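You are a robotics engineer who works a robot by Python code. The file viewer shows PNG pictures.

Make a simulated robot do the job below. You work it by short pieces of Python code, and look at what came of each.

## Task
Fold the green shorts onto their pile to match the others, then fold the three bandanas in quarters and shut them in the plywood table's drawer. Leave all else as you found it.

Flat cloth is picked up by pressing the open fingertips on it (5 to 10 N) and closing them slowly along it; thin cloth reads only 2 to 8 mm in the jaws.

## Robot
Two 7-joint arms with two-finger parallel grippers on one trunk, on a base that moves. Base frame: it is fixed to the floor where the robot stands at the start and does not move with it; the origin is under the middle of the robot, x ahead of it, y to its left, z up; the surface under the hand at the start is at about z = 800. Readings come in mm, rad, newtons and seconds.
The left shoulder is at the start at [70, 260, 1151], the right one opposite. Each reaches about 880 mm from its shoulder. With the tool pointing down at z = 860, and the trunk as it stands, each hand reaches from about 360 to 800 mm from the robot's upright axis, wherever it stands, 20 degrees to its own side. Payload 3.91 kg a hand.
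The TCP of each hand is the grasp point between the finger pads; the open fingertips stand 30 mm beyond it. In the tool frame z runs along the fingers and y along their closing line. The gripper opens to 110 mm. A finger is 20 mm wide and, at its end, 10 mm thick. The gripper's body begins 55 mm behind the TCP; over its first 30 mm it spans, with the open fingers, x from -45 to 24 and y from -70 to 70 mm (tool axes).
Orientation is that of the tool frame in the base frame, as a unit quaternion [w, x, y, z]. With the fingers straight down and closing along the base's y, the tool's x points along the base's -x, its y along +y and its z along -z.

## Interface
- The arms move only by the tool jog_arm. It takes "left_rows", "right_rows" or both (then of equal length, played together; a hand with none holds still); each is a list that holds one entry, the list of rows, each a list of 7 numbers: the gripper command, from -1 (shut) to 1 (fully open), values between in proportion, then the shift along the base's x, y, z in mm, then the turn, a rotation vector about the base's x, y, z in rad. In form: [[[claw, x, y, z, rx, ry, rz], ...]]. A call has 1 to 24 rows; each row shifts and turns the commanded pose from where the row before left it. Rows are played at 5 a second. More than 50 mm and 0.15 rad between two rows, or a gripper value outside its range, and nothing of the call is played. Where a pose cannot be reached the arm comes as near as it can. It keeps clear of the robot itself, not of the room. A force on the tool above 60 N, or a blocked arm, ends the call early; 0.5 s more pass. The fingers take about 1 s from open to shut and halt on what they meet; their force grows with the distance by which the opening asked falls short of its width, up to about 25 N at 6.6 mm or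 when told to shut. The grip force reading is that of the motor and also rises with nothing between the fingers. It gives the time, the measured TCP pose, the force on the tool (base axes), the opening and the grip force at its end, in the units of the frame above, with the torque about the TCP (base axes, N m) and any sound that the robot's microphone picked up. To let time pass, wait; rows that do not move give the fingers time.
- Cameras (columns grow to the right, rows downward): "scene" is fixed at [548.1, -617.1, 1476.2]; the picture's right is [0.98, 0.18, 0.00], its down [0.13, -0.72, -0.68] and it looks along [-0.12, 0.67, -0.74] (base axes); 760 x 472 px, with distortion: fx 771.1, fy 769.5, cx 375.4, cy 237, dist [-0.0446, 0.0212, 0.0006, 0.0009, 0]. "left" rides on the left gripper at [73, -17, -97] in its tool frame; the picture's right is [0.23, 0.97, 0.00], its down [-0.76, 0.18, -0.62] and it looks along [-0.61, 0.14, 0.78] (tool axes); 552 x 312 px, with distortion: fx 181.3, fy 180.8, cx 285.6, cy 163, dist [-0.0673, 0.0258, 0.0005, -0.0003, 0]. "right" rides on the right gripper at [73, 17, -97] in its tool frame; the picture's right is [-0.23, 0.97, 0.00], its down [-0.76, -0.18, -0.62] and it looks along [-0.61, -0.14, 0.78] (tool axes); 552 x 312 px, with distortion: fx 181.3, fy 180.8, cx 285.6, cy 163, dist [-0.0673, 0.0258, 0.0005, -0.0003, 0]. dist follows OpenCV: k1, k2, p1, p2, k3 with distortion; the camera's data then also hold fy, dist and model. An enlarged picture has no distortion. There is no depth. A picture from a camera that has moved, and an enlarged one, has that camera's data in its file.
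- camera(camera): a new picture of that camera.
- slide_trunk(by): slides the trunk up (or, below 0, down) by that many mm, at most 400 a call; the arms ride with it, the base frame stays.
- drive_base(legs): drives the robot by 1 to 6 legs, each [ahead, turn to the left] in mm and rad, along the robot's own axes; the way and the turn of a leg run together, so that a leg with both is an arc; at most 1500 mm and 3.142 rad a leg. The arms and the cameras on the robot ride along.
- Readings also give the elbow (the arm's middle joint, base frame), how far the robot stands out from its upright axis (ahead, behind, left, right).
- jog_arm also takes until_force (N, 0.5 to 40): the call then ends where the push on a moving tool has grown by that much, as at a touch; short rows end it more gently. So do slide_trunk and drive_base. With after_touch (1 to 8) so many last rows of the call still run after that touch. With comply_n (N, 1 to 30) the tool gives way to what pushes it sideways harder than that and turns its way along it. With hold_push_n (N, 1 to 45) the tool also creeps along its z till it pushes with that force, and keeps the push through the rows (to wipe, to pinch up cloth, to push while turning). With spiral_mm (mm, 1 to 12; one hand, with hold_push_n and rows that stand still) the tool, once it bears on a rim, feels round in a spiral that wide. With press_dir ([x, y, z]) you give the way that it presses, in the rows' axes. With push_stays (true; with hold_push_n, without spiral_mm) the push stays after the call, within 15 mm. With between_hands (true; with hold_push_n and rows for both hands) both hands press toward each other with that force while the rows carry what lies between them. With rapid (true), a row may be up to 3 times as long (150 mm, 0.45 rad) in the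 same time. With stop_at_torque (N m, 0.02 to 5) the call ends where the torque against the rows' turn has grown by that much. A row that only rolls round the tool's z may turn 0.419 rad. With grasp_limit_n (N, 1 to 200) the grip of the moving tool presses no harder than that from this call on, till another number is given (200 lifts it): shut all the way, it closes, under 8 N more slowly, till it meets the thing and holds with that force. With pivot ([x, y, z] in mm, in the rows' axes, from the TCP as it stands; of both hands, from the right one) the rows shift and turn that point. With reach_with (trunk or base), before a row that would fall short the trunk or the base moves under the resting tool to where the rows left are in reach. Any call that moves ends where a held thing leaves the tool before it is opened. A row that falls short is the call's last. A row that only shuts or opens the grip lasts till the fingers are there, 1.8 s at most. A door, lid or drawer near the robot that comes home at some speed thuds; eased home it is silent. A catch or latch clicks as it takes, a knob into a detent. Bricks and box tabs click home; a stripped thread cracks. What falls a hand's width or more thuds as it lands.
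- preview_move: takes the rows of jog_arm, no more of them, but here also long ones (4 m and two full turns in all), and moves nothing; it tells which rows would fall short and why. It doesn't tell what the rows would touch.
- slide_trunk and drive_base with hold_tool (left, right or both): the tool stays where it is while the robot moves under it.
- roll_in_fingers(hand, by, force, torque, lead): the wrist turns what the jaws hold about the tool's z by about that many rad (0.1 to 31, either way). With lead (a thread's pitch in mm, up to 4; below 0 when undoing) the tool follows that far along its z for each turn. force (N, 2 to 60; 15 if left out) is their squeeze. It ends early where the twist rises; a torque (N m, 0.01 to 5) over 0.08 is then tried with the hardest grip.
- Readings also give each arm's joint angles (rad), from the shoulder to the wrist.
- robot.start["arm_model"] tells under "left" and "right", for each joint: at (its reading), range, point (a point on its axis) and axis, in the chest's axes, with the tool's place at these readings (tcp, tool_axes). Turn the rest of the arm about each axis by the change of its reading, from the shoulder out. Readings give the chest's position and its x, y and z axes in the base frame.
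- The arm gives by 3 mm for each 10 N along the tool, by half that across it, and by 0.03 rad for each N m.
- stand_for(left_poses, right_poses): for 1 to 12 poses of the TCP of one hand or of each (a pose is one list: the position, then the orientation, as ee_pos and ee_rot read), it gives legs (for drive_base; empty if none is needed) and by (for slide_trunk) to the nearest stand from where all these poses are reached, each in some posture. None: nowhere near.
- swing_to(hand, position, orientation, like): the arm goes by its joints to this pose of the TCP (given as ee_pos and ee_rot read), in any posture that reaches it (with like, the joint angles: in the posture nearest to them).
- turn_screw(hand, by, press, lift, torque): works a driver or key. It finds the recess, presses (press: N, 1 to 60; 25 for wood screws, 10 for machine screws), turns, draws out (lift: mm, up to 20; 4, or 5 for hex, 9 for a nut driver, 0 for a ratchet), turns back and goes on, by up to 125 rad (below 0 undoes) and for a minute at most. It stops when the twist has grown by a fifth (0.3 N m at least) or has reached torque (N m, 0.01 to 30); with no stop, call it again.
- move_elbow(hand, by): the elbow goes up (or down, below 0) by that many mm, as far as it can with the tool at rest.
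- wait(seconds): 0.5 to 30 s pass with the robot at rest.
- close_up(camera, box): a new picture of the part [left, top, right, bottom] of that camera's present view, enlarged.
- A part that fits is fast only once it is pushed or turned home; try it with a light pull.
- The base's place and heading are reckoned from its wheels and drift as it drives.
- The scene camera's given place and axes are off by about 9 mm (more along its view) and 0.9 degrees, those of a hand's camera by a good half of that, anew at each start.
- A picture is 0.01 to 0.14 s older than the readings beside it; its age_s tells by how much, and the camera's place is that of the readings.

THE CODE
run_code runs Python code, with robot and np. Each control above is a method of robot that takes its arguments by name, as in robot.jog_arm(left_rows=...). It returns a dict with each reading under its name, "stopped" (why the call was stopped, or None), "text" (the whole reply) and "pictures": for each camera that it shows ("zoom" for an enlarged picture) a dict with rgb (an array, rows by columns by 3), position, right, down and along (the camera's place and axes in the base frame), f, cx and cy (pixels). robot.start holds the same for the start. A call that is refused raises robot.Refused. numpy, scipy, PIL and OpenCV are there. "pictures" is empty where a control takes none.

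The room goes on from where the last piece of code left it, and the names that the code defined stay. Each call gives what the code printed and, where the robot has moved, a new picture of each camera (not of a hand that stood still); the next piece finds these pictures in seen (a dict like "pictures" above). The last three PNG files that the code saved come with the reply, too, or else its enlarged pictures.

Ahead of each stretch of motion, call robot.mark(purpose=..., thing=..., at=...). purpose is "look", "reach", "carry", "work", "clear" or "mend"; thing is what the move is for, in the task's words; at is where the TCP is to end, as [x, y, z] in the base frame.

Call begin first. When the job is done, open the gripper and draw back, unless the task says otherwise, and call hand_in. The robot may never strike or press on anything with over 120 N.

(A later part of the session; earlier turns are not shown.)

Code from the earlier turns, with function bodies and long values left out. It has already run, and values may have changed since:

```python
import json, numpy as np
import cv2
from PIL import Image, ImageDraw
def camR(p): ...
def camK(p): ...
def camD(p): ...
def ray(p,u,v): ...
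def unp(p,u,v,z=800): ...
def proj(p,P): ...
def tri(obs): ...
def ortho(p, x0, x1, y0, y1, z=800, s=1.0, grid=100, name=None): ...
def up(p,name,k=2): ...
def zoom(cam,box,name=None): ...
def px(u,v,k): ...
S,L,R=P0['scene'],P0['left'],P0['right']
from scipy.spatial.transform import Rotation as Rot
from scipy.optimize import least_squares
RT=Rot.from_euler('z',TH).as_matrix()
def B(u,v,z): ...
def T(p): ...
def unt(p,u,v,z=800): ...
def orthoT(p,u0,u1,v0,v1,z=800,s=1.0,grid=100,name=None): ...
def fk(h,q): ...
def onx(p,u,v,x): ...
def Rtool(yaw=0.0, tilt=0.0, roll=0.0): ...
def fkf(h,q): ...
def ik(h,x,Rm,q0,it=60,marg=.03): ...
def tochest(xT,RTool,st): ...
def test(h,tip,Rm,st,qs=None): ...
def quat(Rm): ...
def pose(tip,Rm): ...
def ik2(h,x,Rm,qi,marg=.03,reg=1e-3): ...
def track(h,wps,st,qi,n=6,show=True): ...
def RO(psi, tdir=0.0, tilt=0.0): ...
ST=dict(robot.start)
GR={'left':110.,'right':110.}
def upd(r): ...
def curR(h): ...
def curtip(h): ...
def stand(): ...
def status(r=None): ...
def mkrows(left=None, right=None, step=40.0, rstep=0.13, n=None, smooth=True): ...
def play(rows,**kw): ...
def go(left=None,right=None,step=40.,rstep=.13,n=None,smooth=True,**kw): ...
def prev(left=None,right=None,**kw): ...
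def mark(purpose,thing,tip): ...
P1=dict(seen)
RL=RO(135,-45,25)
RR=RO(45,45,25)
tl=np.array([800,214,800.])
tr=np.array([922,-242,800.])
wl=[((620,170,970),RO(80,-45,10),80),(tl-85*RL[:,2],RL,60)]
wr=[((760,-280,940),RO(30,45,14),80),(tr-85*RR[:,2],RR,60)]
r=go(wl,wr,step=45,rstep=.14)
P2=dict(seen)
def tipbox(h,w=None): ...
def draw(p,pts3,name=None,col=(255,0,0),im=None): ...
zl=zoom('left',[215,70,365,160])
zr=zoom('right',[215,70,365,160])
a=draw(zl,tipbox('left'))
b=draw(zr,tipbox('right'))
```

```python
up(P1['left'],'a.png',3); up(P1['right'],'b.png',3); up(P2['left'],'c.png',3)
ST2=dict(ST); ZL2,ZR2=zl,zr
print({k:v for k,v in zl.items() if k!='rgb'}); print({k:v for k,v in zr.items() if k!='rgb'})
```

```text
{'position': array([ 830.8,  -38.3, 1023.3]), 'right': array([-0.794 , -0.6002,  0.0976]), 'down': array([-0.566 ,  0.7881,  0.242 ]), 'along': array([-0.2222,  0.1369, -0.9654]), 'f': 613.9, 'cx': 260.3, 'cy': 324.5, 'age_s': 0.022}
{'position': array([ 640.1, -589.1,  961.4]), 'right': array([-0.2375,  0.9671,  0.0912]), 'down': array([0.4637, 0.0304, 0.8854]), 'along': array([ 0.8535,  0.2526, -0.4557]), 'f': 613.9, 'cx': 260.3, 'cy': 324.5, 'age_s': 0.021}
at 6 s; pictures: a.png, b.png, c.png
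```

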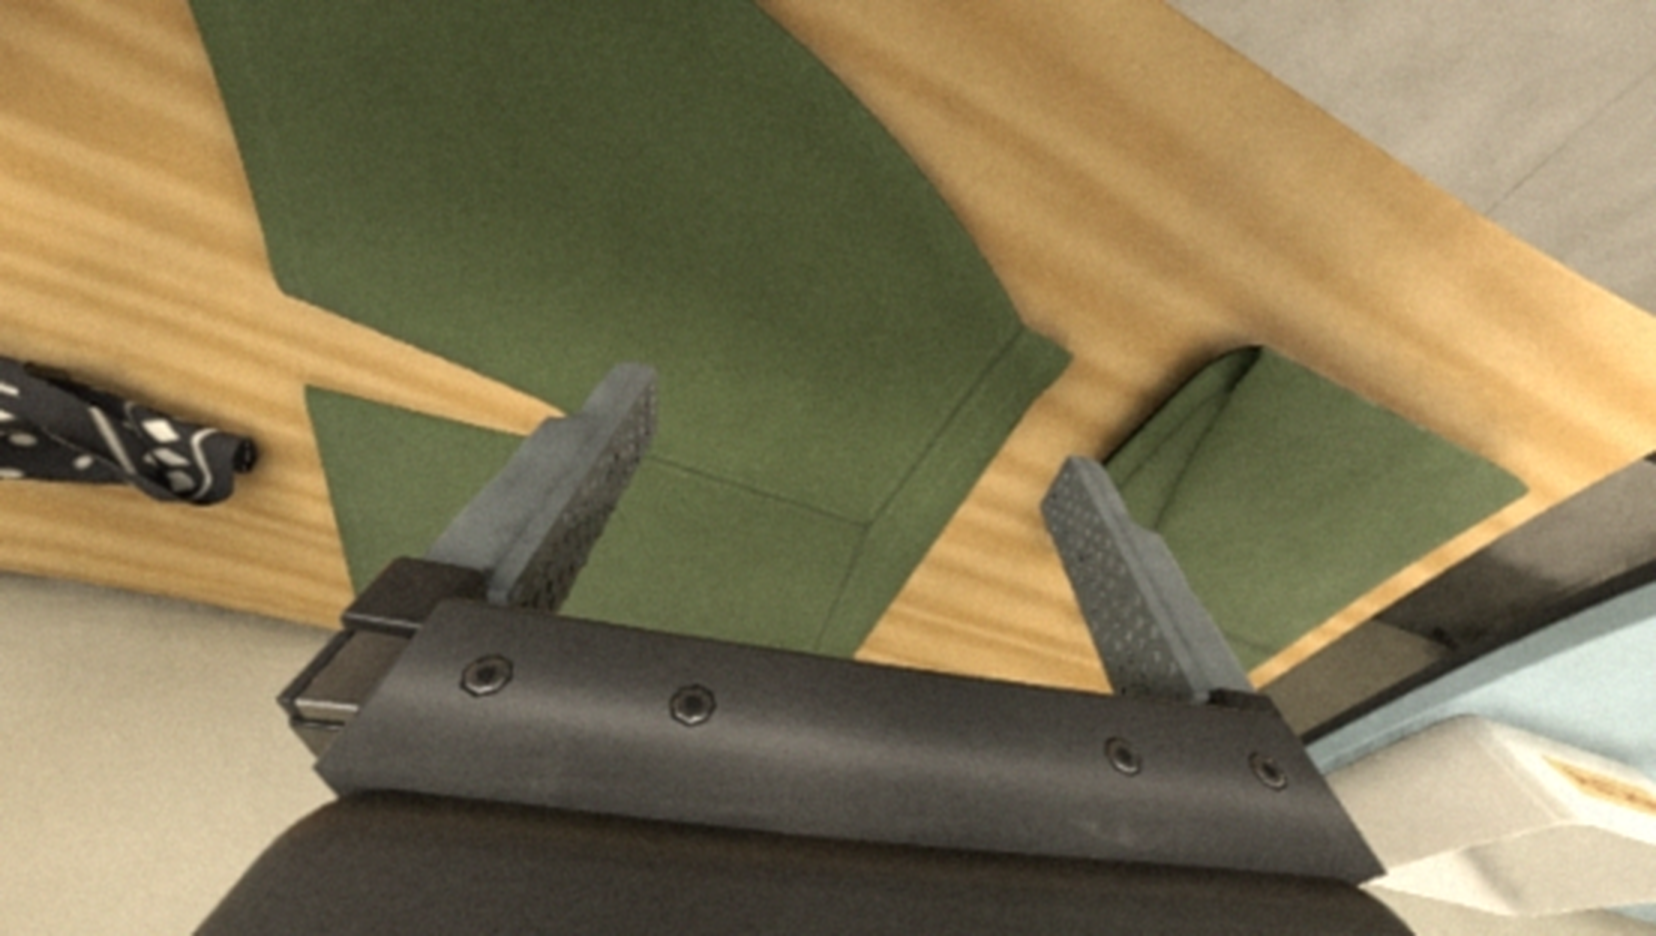

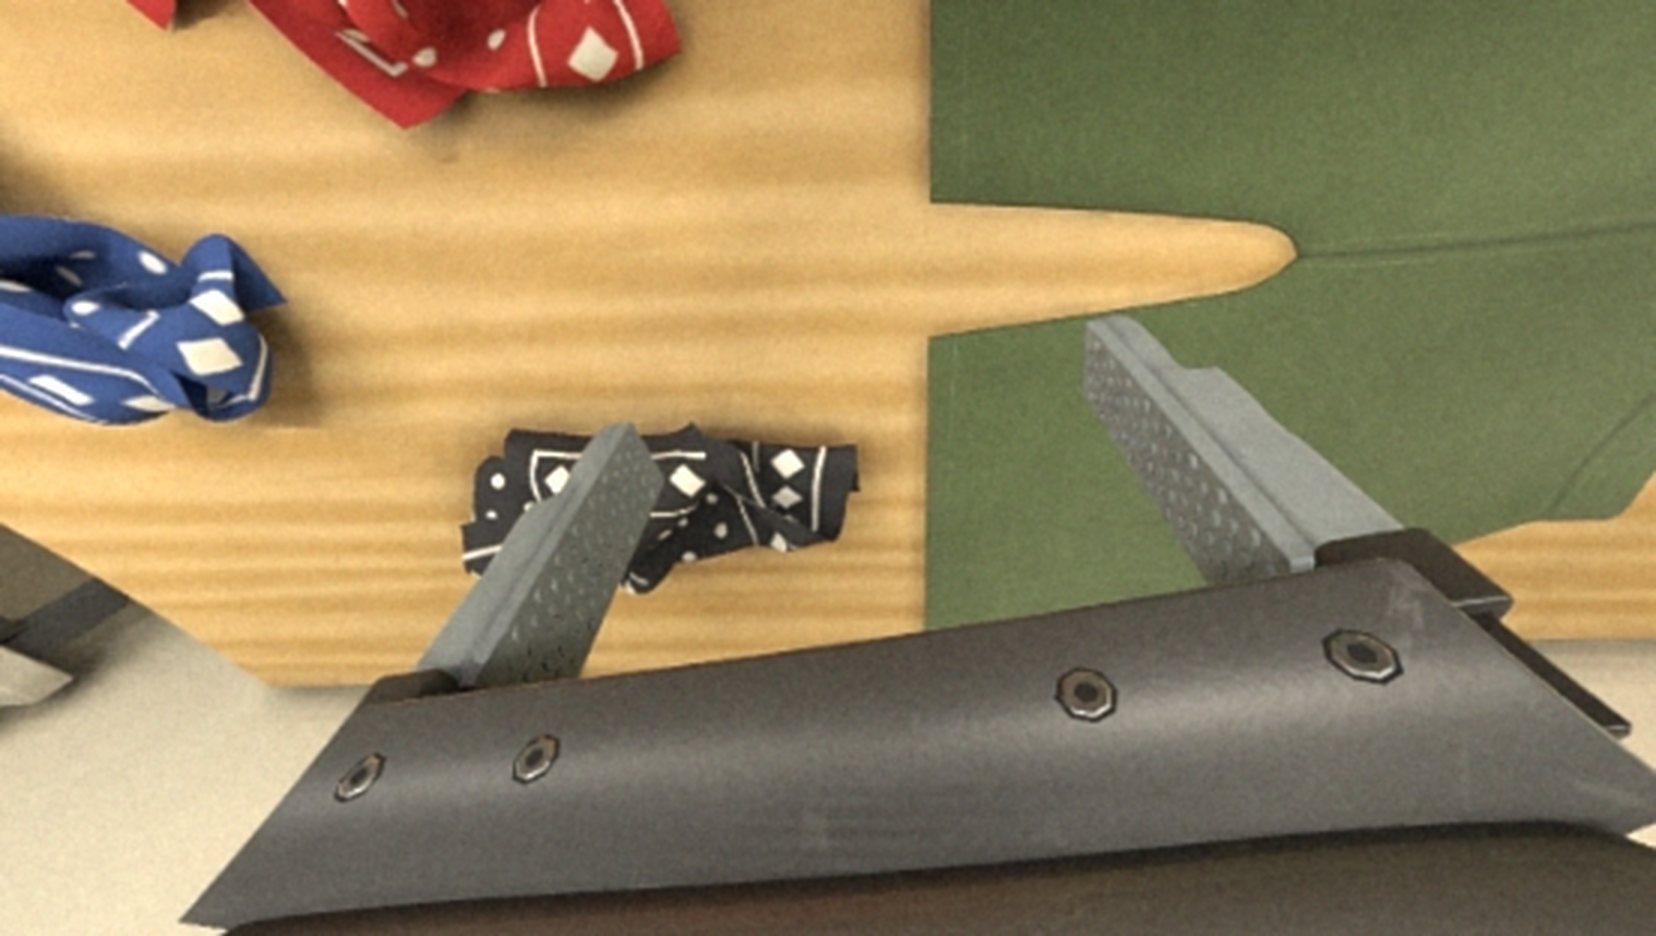

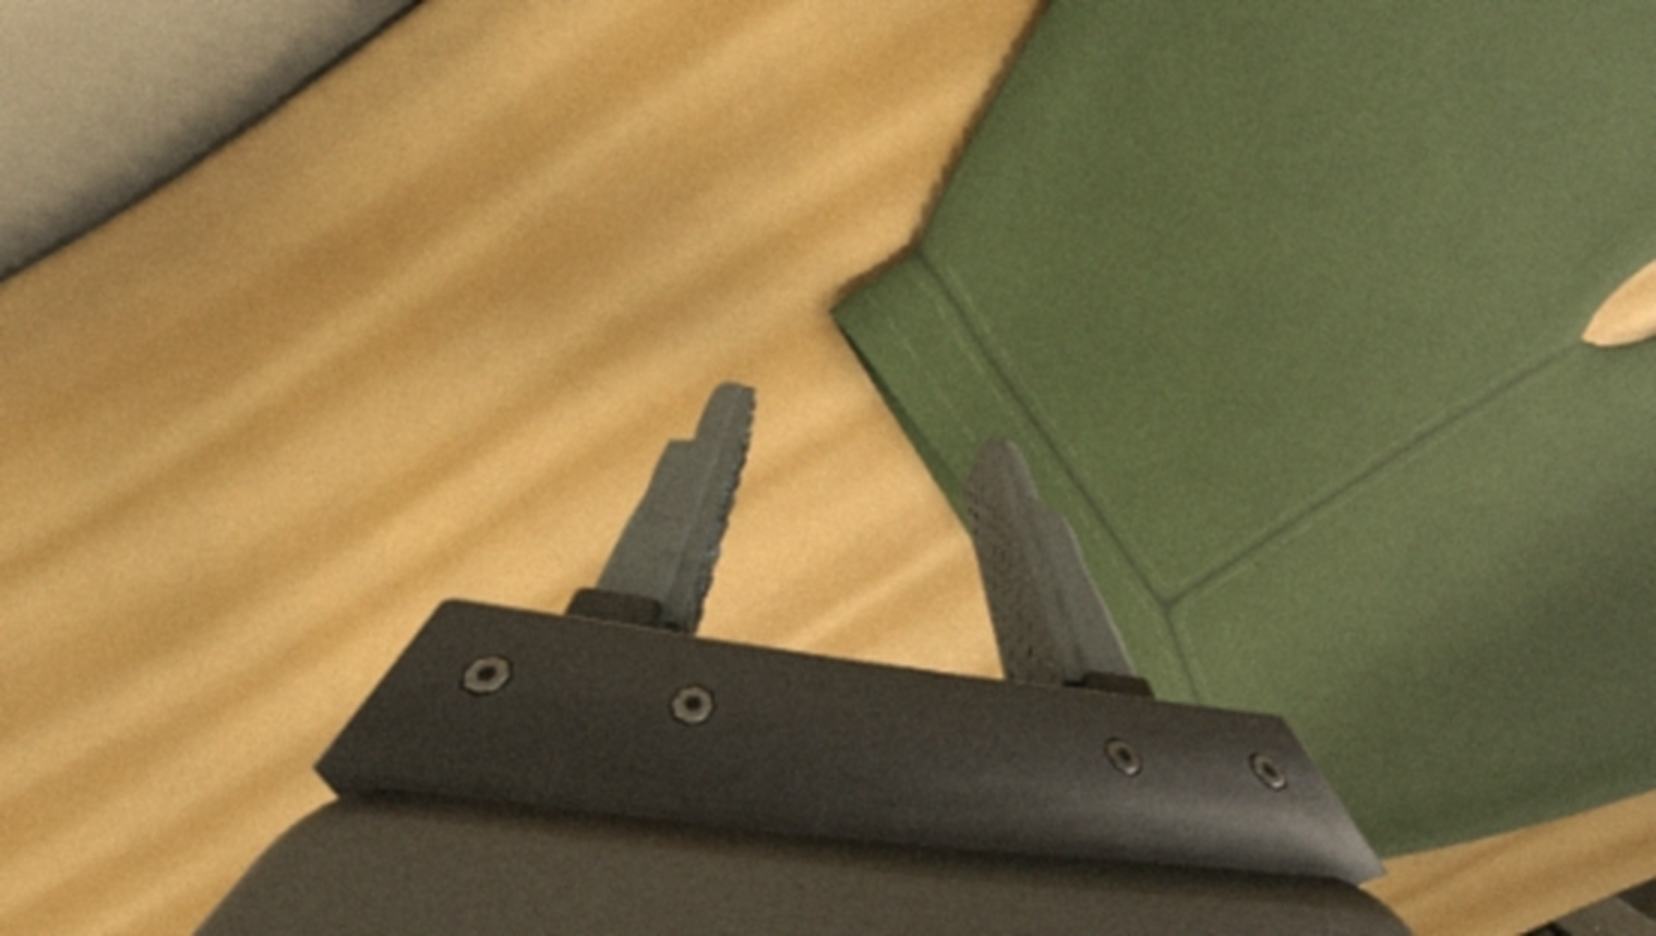

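```python
def corr(p,c,odo=None):
    q=dict(p);Rc=camR(p); U,_,Vt=np.linalg.svd(Rc); Rc=U@Vt
    pos=np.array(p['position'],float)+Rc.T@c[:3]; Rn=Rot.from_rotvec(c[3:]).as_matrix()@Rc
    if odo is not None:
        Rz=Rot.from_euler('z',odo[2]).as_matrix(); pos=Rz@pos+[odo[0],odo[1],0]; Rn=Rn@Rz.T
    q['position']=pos;q['right'],q['down'],q['along']=Rn; return q
IM={'S':(S,'scene',0,2),'L0':(L,'left',0,3),'R0':(R,'right',0,3),'L1':(P1['left'],'left',1,3),'R1':(P1['right'],'right',1,3),'L2':(P2['left'],'left',1,3),'ZL2':(ZL2,'left',1,2),'ZR2':(ZR2,'right',1,2)}
FE={
'seam':dict(S=(1084,582),L0=(736,590),L1=(868,524),L2=(1169,604),R0=(1458,436)),
'crotch':dict(S=(903,912),L0=(474,480),L2=(1583,340),R1=(1297,256)),
'hni':dict(L0=(172,319),L1=(283,292),R0=(805,310),R1=(931,202)),
'hfi':dict(L0=(188,403),L1=(305,385),R0=(799,421),R1=(929,338)),
'hfo':dict(L0=(218,613),ZR2=(428,253)),
'tabc':dict(S=(910,0),L0=(1414,568)),
'wn':dict(S=(832,383),L0=(914,482),L1=(1074,355)),
'wf':dict(S=(1473,635),L2=(832,313)),
'wfs':dict(S=(1461,692),L2=(918,248)),
'pile':dict(S=(992,52),L0=(1270,623),L1=(1528,490)),
'tabr':dict(R0=(75,658),R1=(272,686)),
'blue':dict(R0=(148,293),R1=(286,302)),
'red':dict(R0=(300,174),R1=(405,127)),
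'black':dict(R0=(729,503),R1=(858,446))}
def toolpose(st,h):
    w,x,y,z=st[h+'_ee_rot']; return np.array(st[h+'_ee_pos']),Rot.from_quat([x,y,z,w]).as_matrix()
TP={'L0':toolpose(robot.start,'left'),'R0':toolpose(robot.start,'right'),'ZL2':toolpose(ST2,'left'),'ZR2':toolpose(ST2,'right')}
FING=[('L0',(10,-55,30),(657,368)),('L0',(10,55,30),(1068,457)),('L0',(-10,55,30),(1041,507)),
('ZL2',(10,-30.15,30),(292,420)),('ZL2',(10,30.15,30),(812,533)),
('R0',(10,-55,30),(631,423)),('R0',(10,55,30),(1086,322)),('R0',(-10,-55,30),(663,481)),('R0',(-10,55,30),(1086,397)),
('ZR2',(10,-30.15,30),(216,450)),('ZR2',(10,30.15,30),(792,325)),('ZR2',(-10,-30.15,30),(280,591))]
SCR={'L0':[(486,675),(692,705),(1123,756),(1269,771)],'R0':[(360,777),(536,759),(1086,694),(1362,656)]}
names=list(FE)
X0=np.array([tri([(IM[k][0],*px(*uv,IM[k][3])) for k,uv in FE[n].items()])[0] for n in names])
def unpack(x): return {'scene':x[0:6],'left':x[6:12],'right':x[12:18]},x[18:21],x[21:25],x[25],x[26:].reshape(-1,3)
def res(x,verb=False):
    C,odo,sc,zt,X=unpack(x); r=[]
    cams={k:corr(p,C[c],odo if o else None) for k,(p,c,o,s) in IM.items()}
    for n,Xi in zip(names,X):
        for k,uv in FE[n].items():
            e=proj(cams[k],Xi)[0]-px(*uv,IM[k][3]); sg=(2. if n=='pile' else .6)*(3 if k[0]=='Z' else 1)*(1.5 if k=='S' else 1); r+=list(e/sg)
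            if verb and np.abs(e/sg).max()>1.5: print(n,k,e.round(1))
        if n in('tabc','tabr'): r.append((Xi[2]-zt)/.5)
        if n in('hni','hfi','hfo','crotch'): r.append((Xi[2]-zt-4)/2)
    for k,pt,uv in FING:
        p,c,o,s=IM[k]; t,Rm=TP[k]; e=proj(corr(p,C[c]),t+Rm@np.array(pt))[0]-px(*uv,s); r+=list(e/(1.*(3.4 if k[0]=='Z' else 1)))
        if verb: print(k,pt,e.round(1))
    for k,l in SCR.items():
        p,c,o,s=IM[k]; t,Rm=TP[k]
        for y,uv in zip((-sc[2],-sc[3],sc[3],sc[2]),l):
            e=proj(corr(p,C[c]),t+Rm@np.array([sc[0],y,sc[1]]))[0]-px(*uv,s); r+=list(e/1.)
            if verb: print(k,'screw',e.round(1))
    r+=list(C['scene'][:3]/7)+list(C['scene'][3:]/.011)
    for h in('left','right'): r+=list(C[h][:3]/4)+list(C[h][3:]/.007)
    r+=list(odo/[2,2,.004])+[(zt-800)/5,(sc[0]-24)/2]
    return np.array(r)
x0=np.r_[np.zeros(21),24,-62,55,28,800,X0.ravel()]
sol=least_squares(res,x0,loss='soft_l1',x_scale='jac')
CAL,odo,sc,zt,X=unpack(sol.x); res(sol.x,True)
print({k:(v[:3].round(1),np.degrees(v[3:]).round(2)) for k,v in CAL.items()},odo,sc,zt)
for n,Xi in zip(names,X): print(n,T(Xi).round(1))
```

```text
seam L2 [-0.3  1.1]
hfo L0 [0.4 1.2]
L0 (10, -55, 30) [0.7 0. ]
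L0 (10, 55, 30) [ 0.6 -0.7]
L0 (-10, 55, 30) [-0.8  0.7]
ZL2 (10, -30.15, 30) [ 0.8 -1.5]
ZL2 (10, 30.15, 30) [-2.1 -3.8]
R0 (10, -55, 30) [ 0.1 -0.3]
R0 (10, 55, 30) [-0.1  0.4]
R0 (-10, -55, 30) [1.1 0.8]
R0 (-10, 55, 30) [-0.5  1.2]
ZR2 (10, -30.15, 30) [ 0.  -1.4]
ZR2 (10, 30.15, 30) [-2.6 -1.7]
ZR2 (-10, -30.15, 30) [1.1 2.2]
L0 screw [ 0.  -0.1]
L0 screw [ 0.2 -0.1]
L0 screw [0.1 0.2]
L0 screw [-0.3  0.3]
R0 screw [-0.  -0.1]
R0 screw [-0.1 -0.4]
R0 screw [0.  0.2]
R0 screw [ 0.1 -0. ]
{'scene': (array([-1.2,  1. ,  2.2]), array([0.06, 0.32, 0.48])), 'left': (array([-2.2, -7.1,  0.8]), array([-0.49, -0.07,  0.32])), 'right': (array([ 0.9, -2. , 13.8]), array([ 0.19,  0.25, -0.28]))} [-0.62421612 -0.02814546  0.00099108] [ 22.69996541 -62.16373257  45.99858622  25.21252194] 797.1963879475782
seam [612.4 160.2 802.1]
crotch [614.2 -68.1 800. ]
hni [ 581.4 -256.2  800. ]
hfi [ 650.9 -255.7  800.3]
hfo [ 931.9 -253.4  806.5]
tabc [251.4 675.8 797.2]
wn [419.6 220.3 811. ]
wf [809.4 223.  812.2]
wfs [812.1 183.3 810.9]
pile [362.4 585.8 829.4]
tabr [ 977.4 -909.4  797.2]
blue [ 604.4 -595.9  805.8]
red [ 534.  -474.9  822.4]
black [ 714.4 -299.2  807.7]
at 6 s; pictures: none, as the robot has not moved
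```

```python
ODO=np.zeros(3)
def cal(p,cam): return corr(p,CAL[cam])
def zc(cam,box,name=None): return cal(zoom(cam,box,name),cam)
def pics(): return {k:cal(v,k) for k,v in seen.items() if k in CAL}
print('near hem outer',unt(cal(S,'scene'),*px(121,922,2),803))
tl=np.array([798,203,813.]); tr=np.array([920.5,-233.5,813.])
mark('reach','green shorts',tr)
r=go([(tl,RL,50)],[(tr,RR,50)],step=22)
def still(h,n): return [[GR[h]/55-1,0,0,0,0,0,0] for _ in range(n)]
r=play({h:still(h,6) for h in('left','right')},hold_push_n=7,push_stays=True); status(r)
```

```text
near hem outer [ 300.35233097 -260.85804317  803.        ]
left tip [800.4 200.3 806.5] dir [ 0.3 -0.3 -0.9] cam side [ 0.64 -0.64  0.43] w 49.8 gf 0.1 F [-1.3  1.   6.7] q [ 1.53  0.12 -1.86  0.89 -0.87  0.21 -1.65]
right tip [ 923.5 -229.8  805.5] dir [ 0.3   0.31 -0.9 ] cam side [-0.64 -0.64 -0.43] w 49.1 gf 0.0 F [-0.7 -1.9  5. ] q [ 1.54  0.45 -2.19  0.55 -0.68  0.64  1.45]
stand [ 103.8   28.8    9.9 1149.8] t 8.7
  > left joints allow a turn about the tool's z of: [1.92, -6.283]
  > right joints allow a turn about the tool's z of: [1.745, -4.712]
at 9 s; pictures: scene, right, left
```

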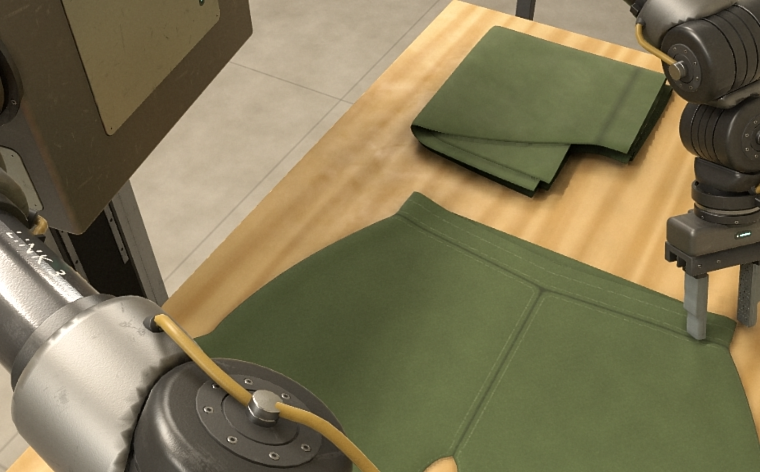

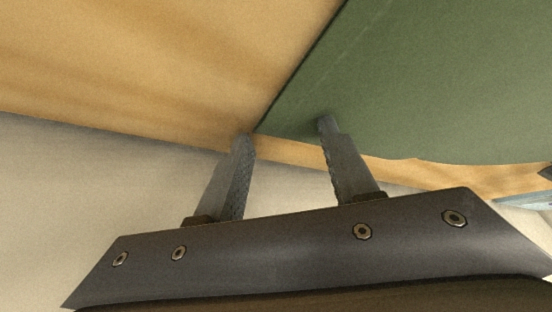

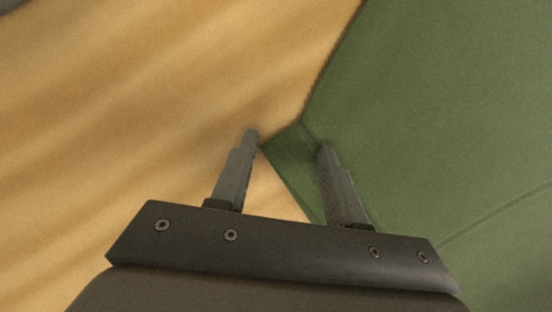

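```python
def closerows(h,shift=(0,0,0),n=7,tail=3):
    w=np.r_[np.linspace(GR[h],13,n)[1:],0]; d=RT@np.array(shift,float)/n
    return [[float(x/55-1),*map(float,d),0,0,0] for x in w]+[[-1,0,0,0,0,0,0]]*tail
mark('work','green shorts',tr+[-12,12,-7])
r=play({'left':closerows('left',(-12,-12,0)),'right':closerows('right',(-12,12,0))},hold_push_n=7); status(r)
def two(box=(205,70,375,190),name='a.png',hs=('left','right')):
    zs=[zc(h,box) for h in hs]; Image.fromarray(np.hstack([np.array(z['rgb']).astype(np.uint8) for z in zs])).save(name); return zs
_=two()
```

```text
left tip [789.9 187.3 806.6] dir [ 0.31 -0.3  -0.9 ] cam side [ 0.64 -0.64  0.43] w 4.6 gf 25.1 F [ 0.3 -0.2  8.5] q [ 1.53  0.14 -1.84  0.98 -0.87  0.14 -1.6 ]
right tip [ 913.5 -217.2  805.8] dir [ 0.31  0.31 -0.9 ] cam side [-0.64 -0.64 -0.43] w 4.2 gf 6.8 F [ 1.4 -2.1  7. ] q [ 1.57  0.5  -2.12  0.71 -0.7   0.51  1.46]
stand [ 103.8   28.7    9.9 1149.7] t 10.9
  > left joints allow a turn about the tool's z of: [1.92, -6.283]
  > right joints allow a turn about the tool's z of: [2.094, -4.887]
at 11 s; pictures: scene, right, left, a.png
```

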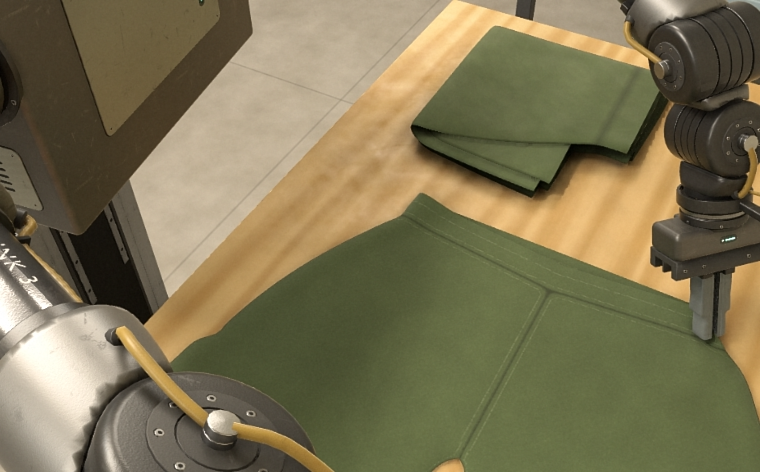

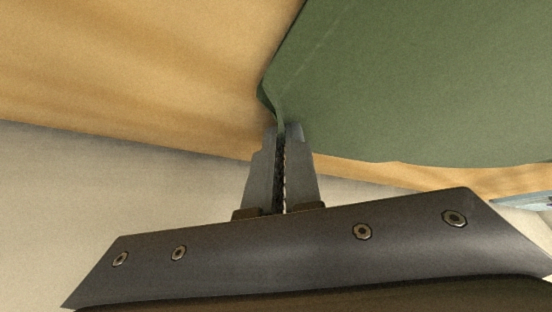

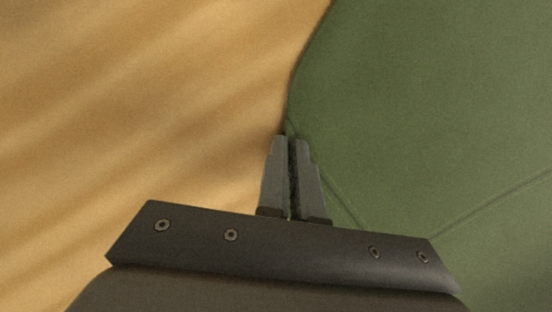

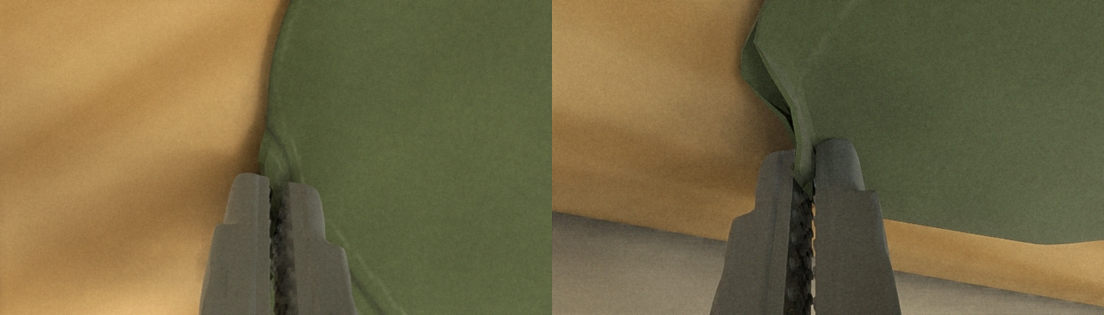

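```python
mark('work','green shorts',(320,-217,815))
wl=[((775,192,865),RO(125,-45,25)),((720,203,940),RO(100,-45,25))]
wr=[((868,-213,935),RO(60,45,25)),((722,-203,1072),RO(90,45,25))]
prev(wl,wr)
r=go(wl,wr,step=28); status(r)
```

```text
9 rows: every row is in reach
left tip [720.2 202.6 935.8] dir [ 0.29 -0.3  -0.91] cam side [ 0.12 -0.93  0.34] w 4.2 gf 25.6 F [-0.5 -1.8 -1. ] q [ 1.83  0.34 -1.85  1.5  -0.97  0.15 -1.9 ]
right tip [ 721.6 -203.1 1067. ] dir [ 0.3   0.29 -0.91] cam side [ 0.04 -0.96 -0.29] w 4.0 gf 7.0 F [-0.   0.3 -2. ] q [ 2.34  0.88 -2.1   1.82 -1.1   0.33  1.17]
stand [ 103.8   28.7    9.9 1150.5] t 14.0
  > left joints allow a turn about the tool's z of: [1.396, -5.061]
  > right joints allow a turn about the tool's z of: [1.92, -4.189]
at 14 s; pictures: scene, right, left
```

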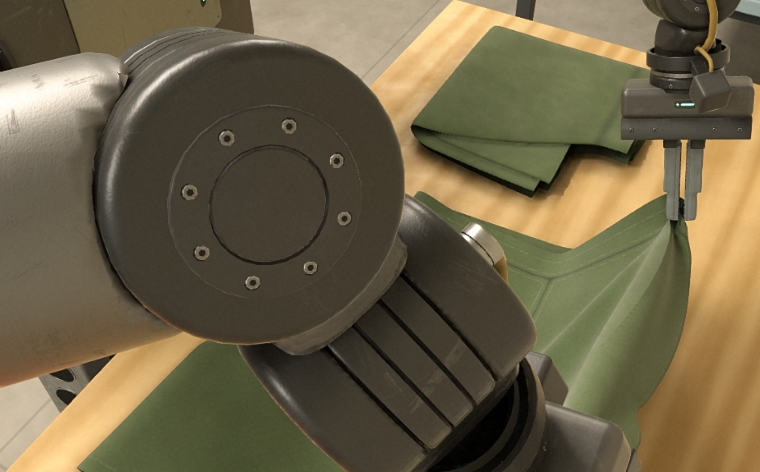

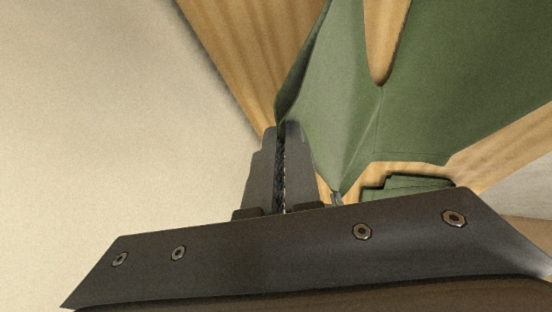

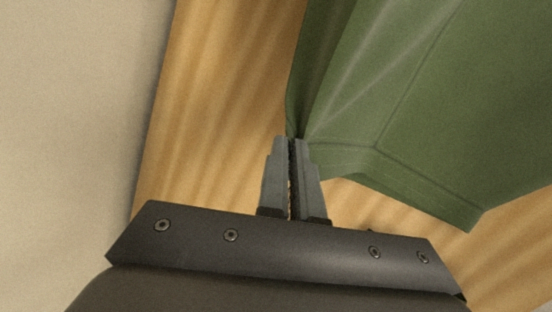

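```python
r=upd(robot.drive_base(legs=[[-205,0]])); status(r)
C=pics()
orthoT(C['scene'],200,1000,-400,700,s=.9,z=802,name='a.png')
```

```text
left tip [519.5 170.8 934.7] dir [ 0.29 -0.3  -0.91] cam side [ 0.13 -0.93  0.34] w 4.2 gf 25.2 F [-0.3 -1.8 -0.9] q [ 1.83  0.34 -1.85  1.5  -0.97  0.15 -1.9 ]
right tip [ 522.8 -235.1 1065.6] dir [ 0.3   0.29 -0.91] cam side [ 0.04 -0.96 -0.29] w 4.0 gf 6.1 F [ 0.4  0.6 -1.9] q [ 2.34  0.88 -2.1   1.82 -1.1   0.33  1.17]
stand [ -98.4   -5.5   10.  1150.3] t 17.6
at 18 s; pictures: scene, right, left, a.png
```

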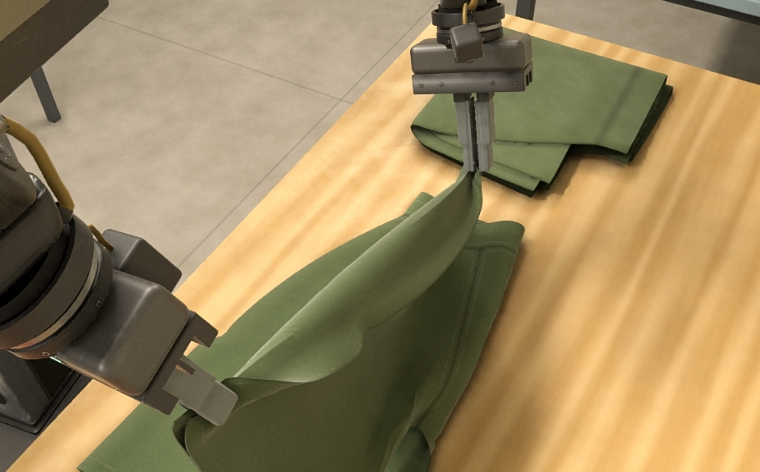

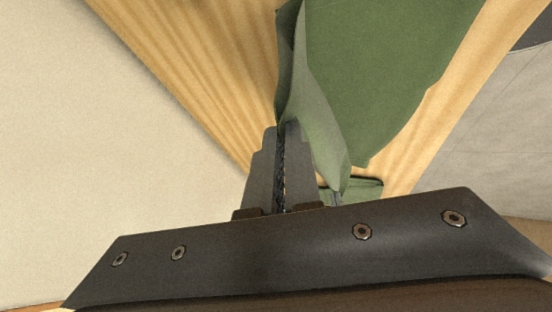

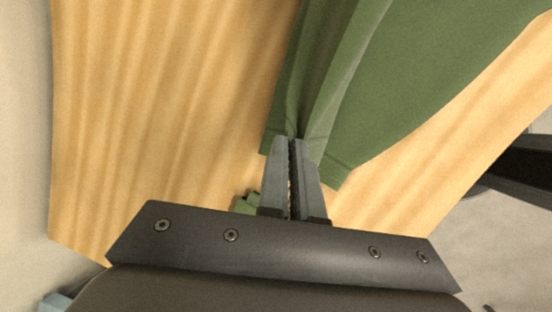

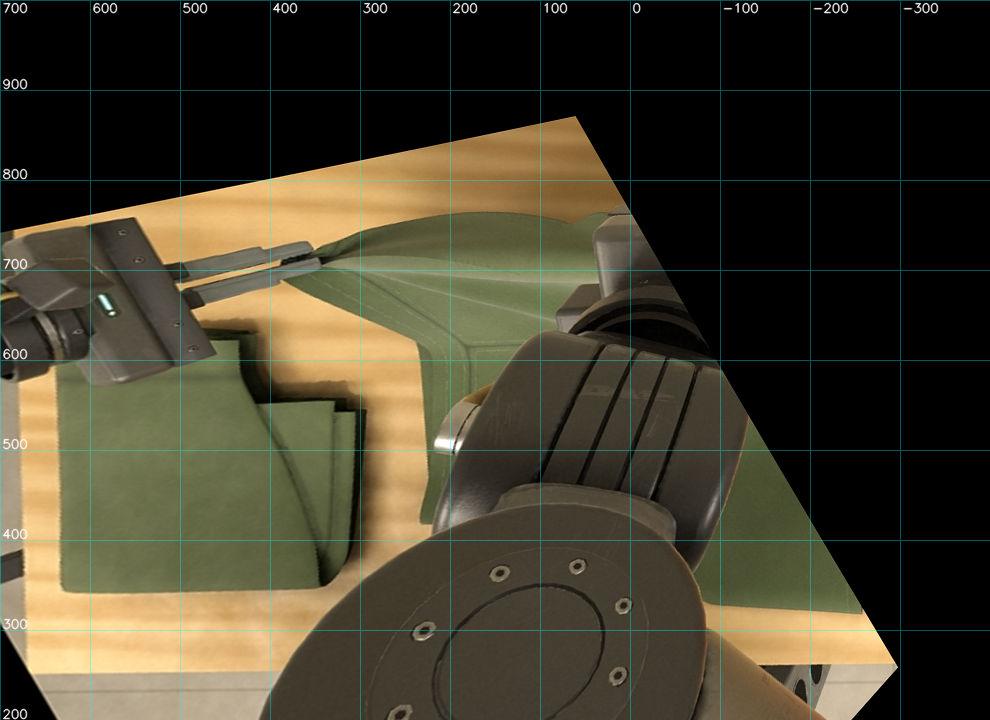

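```python
def pic(k): return cal(robot.camera(camera=k)['pictures'][k],k)
def pics(): return {k:pic(k) for k in ('scene','left','right')}
C=pics()
print('near hem',unt(C['scene'],78,468,803),'near waist',unt(C['scene'],422,192,811),'center waist',unt(C['scene'],524,226,815))
z=zc('scene',[150,150,560,472],'a.png')
z=zc('right',[200,0,552,220],'b.png')
z=zc('left',[200,0,552,220],'c.png')
```

```text
near hem [ 320.1016544  -257.59067985  803.        ] near waist [427.2004933 224.0276414 811.       ] center waist [559.70561768 230.14238014 815.        ]
at 19 s; pictures: a.png, b.png, c.png
```

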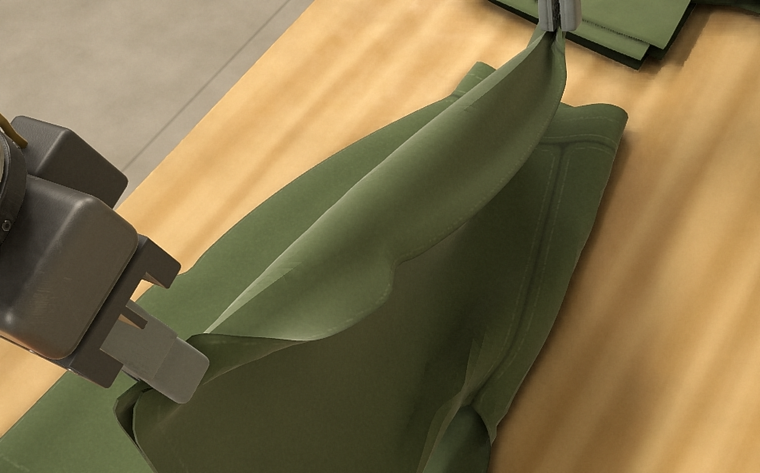

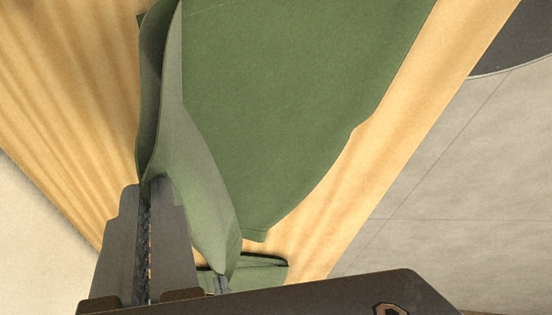

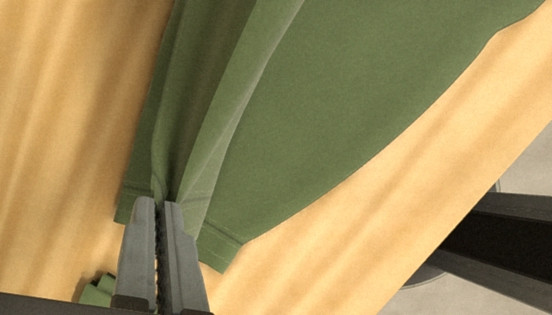

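```python
wl=[((482,186,905),RO(75,-45,25)),((457,192,858),RO(50,-45,25))]
wr=[((415,-230,985),RO(110,45,22)),((352,-226,880),RO(132,45,18))]
prev(wl+[((448,190,822),RO(45,-45,25))],wr+[((340,-224,822),RO(135,45,18))])
r=go(wl,wr,step=30); status(r)
z=zc('scene',[50,150,560,472],'a.png')
```

```text
9 rows: every row is in reach
left tip [456.2 191.4 858. ] dir [ 0.3  -0.3  -0.91] cam side [-0.65 -0.76  0.04] w 4.2 gf 25.8 F [-0.4 -2.2 -0.9] q [ 1.78  0.45 -2.01  1.78 -0.78 -0.05 -2.69]
right tip [ 351.1 -225.7  880.6] dir [ 0.22  0.22 -0.95] cam side [ 0.67 -0.74 -0.02] w 4.0 gf 6.5 F [ 0.   1.1 -0.5] q [ 2.07  0.98 -2.21  2.48 -1.   -0.23  0.83]
stand [ -98.4   -5.5   10.  1150.4] t 21.3
  > left joints allow a turn about the tool's z of: [0.349, -5.934]
  > right joints allow a turn about the tool's z of: [2.094, -3.84]
at 22 s; pictures: scene, right, left, a.png
```

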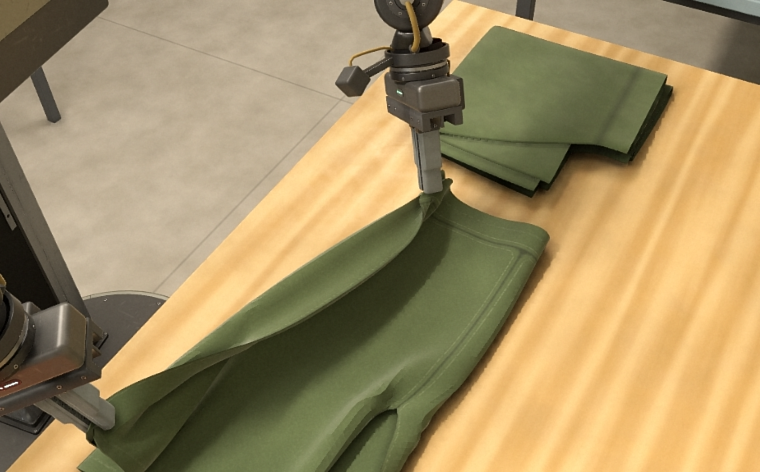

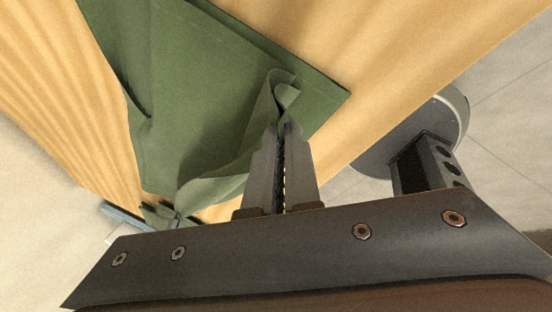

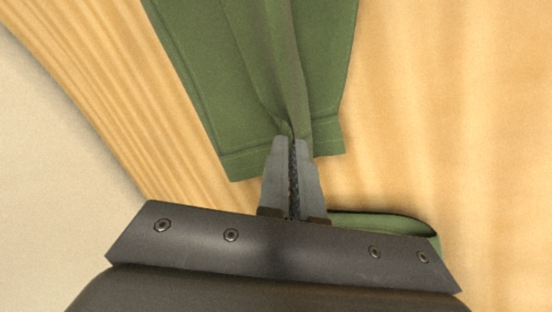

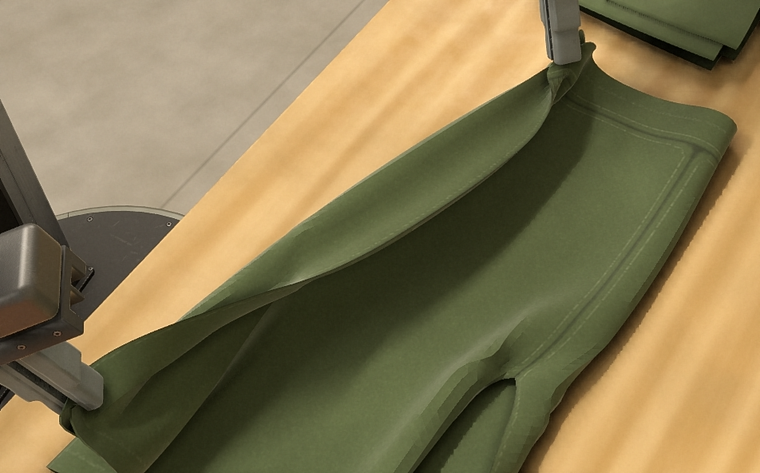

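```python
C=pics()
orthoT(C['scene'],230,750,-350,350,s=1.8,z=806,grid=50,name='a.png')
z=zc('right',[60,0,380,240],'b.png')
z=zc('left',[130,0,420,200],'c.png')
```

```text
at 22 s; pictures: a.png, b.png, c.png
```

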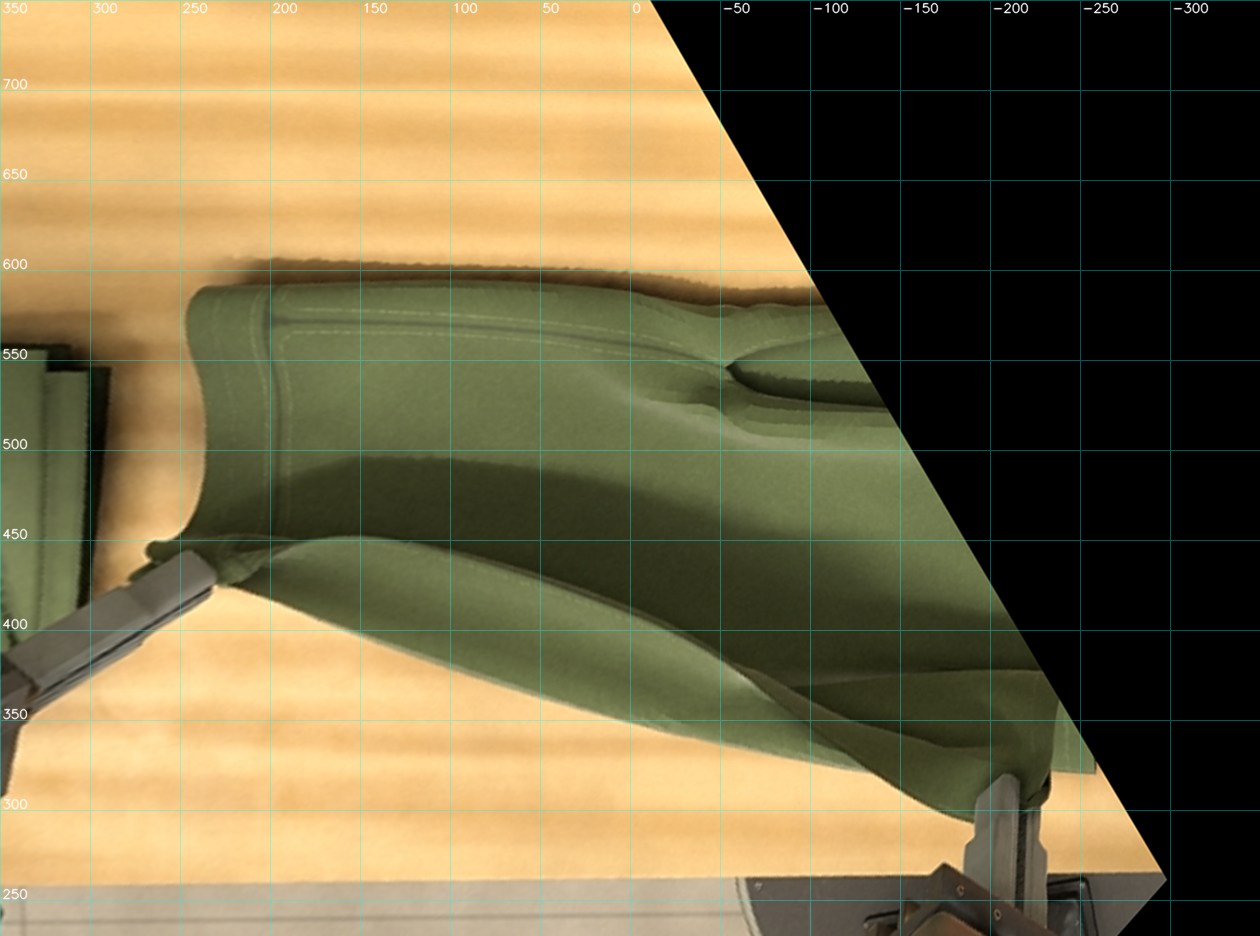

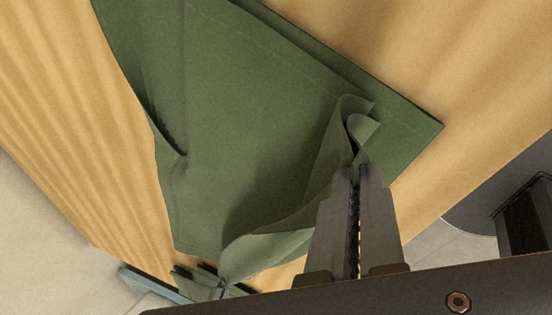

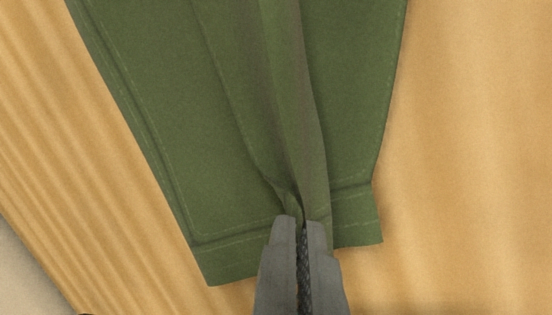

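```python
mark('mend','green shorts',(348,-219,818))
wl=[((545,192,935),RO(70,-45,25)),((625,192,962),RO(85,-45,25))]
wr=[((520,-226,1035),RO(112,45,22)),((632,-226,1085),RO(98,45,22))]
prev(wl,wr)
r=go(wl,wr,step=35); status(r)
C=pics()
z=zc('right',[160,0,552,240],'b.png')
z=zc('left',[130,0,552,240],'c.png')
```

```text
9 rows: every row is in reach
left tip [625.4 191.9 962.1] dir [ 0.3  -0.3  -0.91] cam side [-0.14 -0.95  0.27] w 4.0 gf 25.3 F [-0.2 -2.3 -0.3] q [ 1.82  0.07 -2.02  0.77 -0.96  0.56 -2.48]
right tip [ 632.2 -225.7 1084.4] dir [ 0.26  0.27 -0.93] cam side [ 0.17 -0.96 -0.23] w 4.0 gf 6.5 F [-0.2  1.6 -1.8] q [ 2.19  0.59 -2.14  1.18 -1.15  0.56  0.7 ]
stand [ -98.4   -5.5   10.  1150.4] t 24.8
  > left joints allow a turn about the tool's z of: [1.047, -6.109]
  > right joints allow a turn about the tool's z of: [2.443, -3.84]
at 26 s; pictures: scene, right, left, b.png, c.png
```

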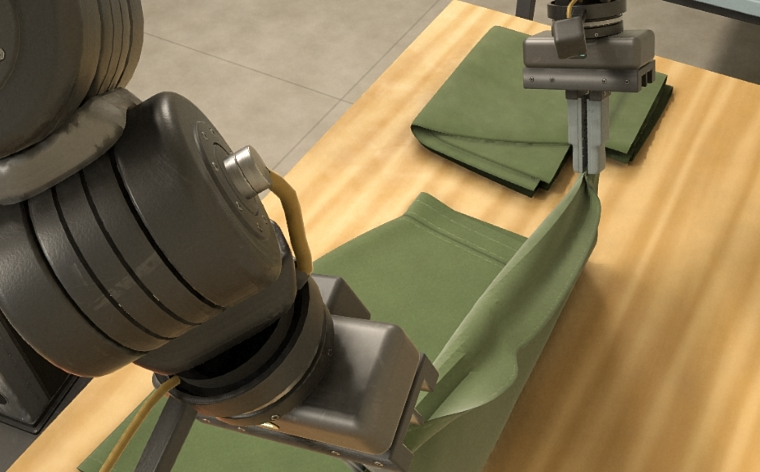

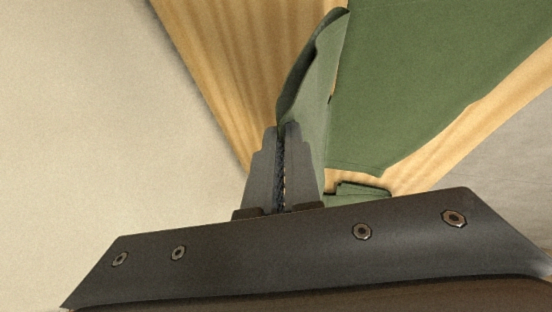

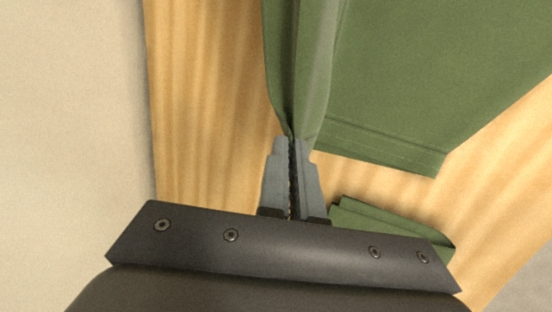

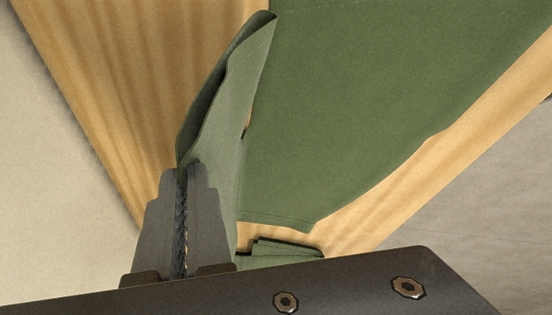

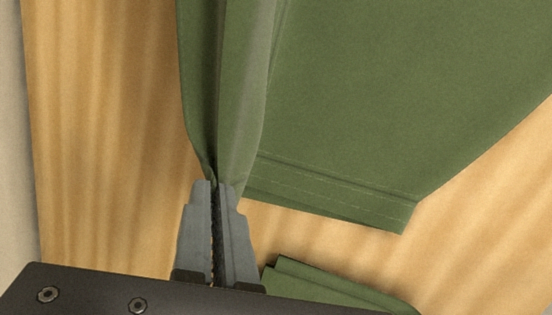

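```python
mark('work','green shorts',(348,-219,818))
wl=[((503,190,853),RO(55,-45,25))]
wr=[((398,-224,856),RO(130,45,20))]
r=go(wl,wr,step=28); status(r)
C=pics()
orthoT(C['scene'],230,750,-350,350,s=1.8,z=806,grid=50,name='a.png')
z=zc('right',[60,0,380,240],'b.png')
```

```text
left tip [501.8 190.8 853.2] dir [ 0.3  -0.29 -0.91] cam side [-0.58 -0.81  0.07] w 4.0 gf 25.1 F [-0.1 -1.4 -0.7] q [ 1.75  0.38 -2.01  1.57 -0.77  0.05 -2.68]
right tip [ 397.3 -225.2  856.9] dir [ 0.25  0.24 -0.94] cam side [ 0.65 -0.76 -0.02] w 4.0 gf 6.6 F [ 0.3  0.5 -0.5] q [ 1.93  1.01 -2.15  2.31 -0.95 -0.26  0.68]
stand [ -98.4   -5.5   10.  1150.8] t 29.2
  > left joints allow a turn about the tool's z of: [0.524, -5.934]
  > right joints allow a turn about the tool's z of: [2.269, -3.665]
at 30 s; pictures: scene, right, left, a.png, b.png
```

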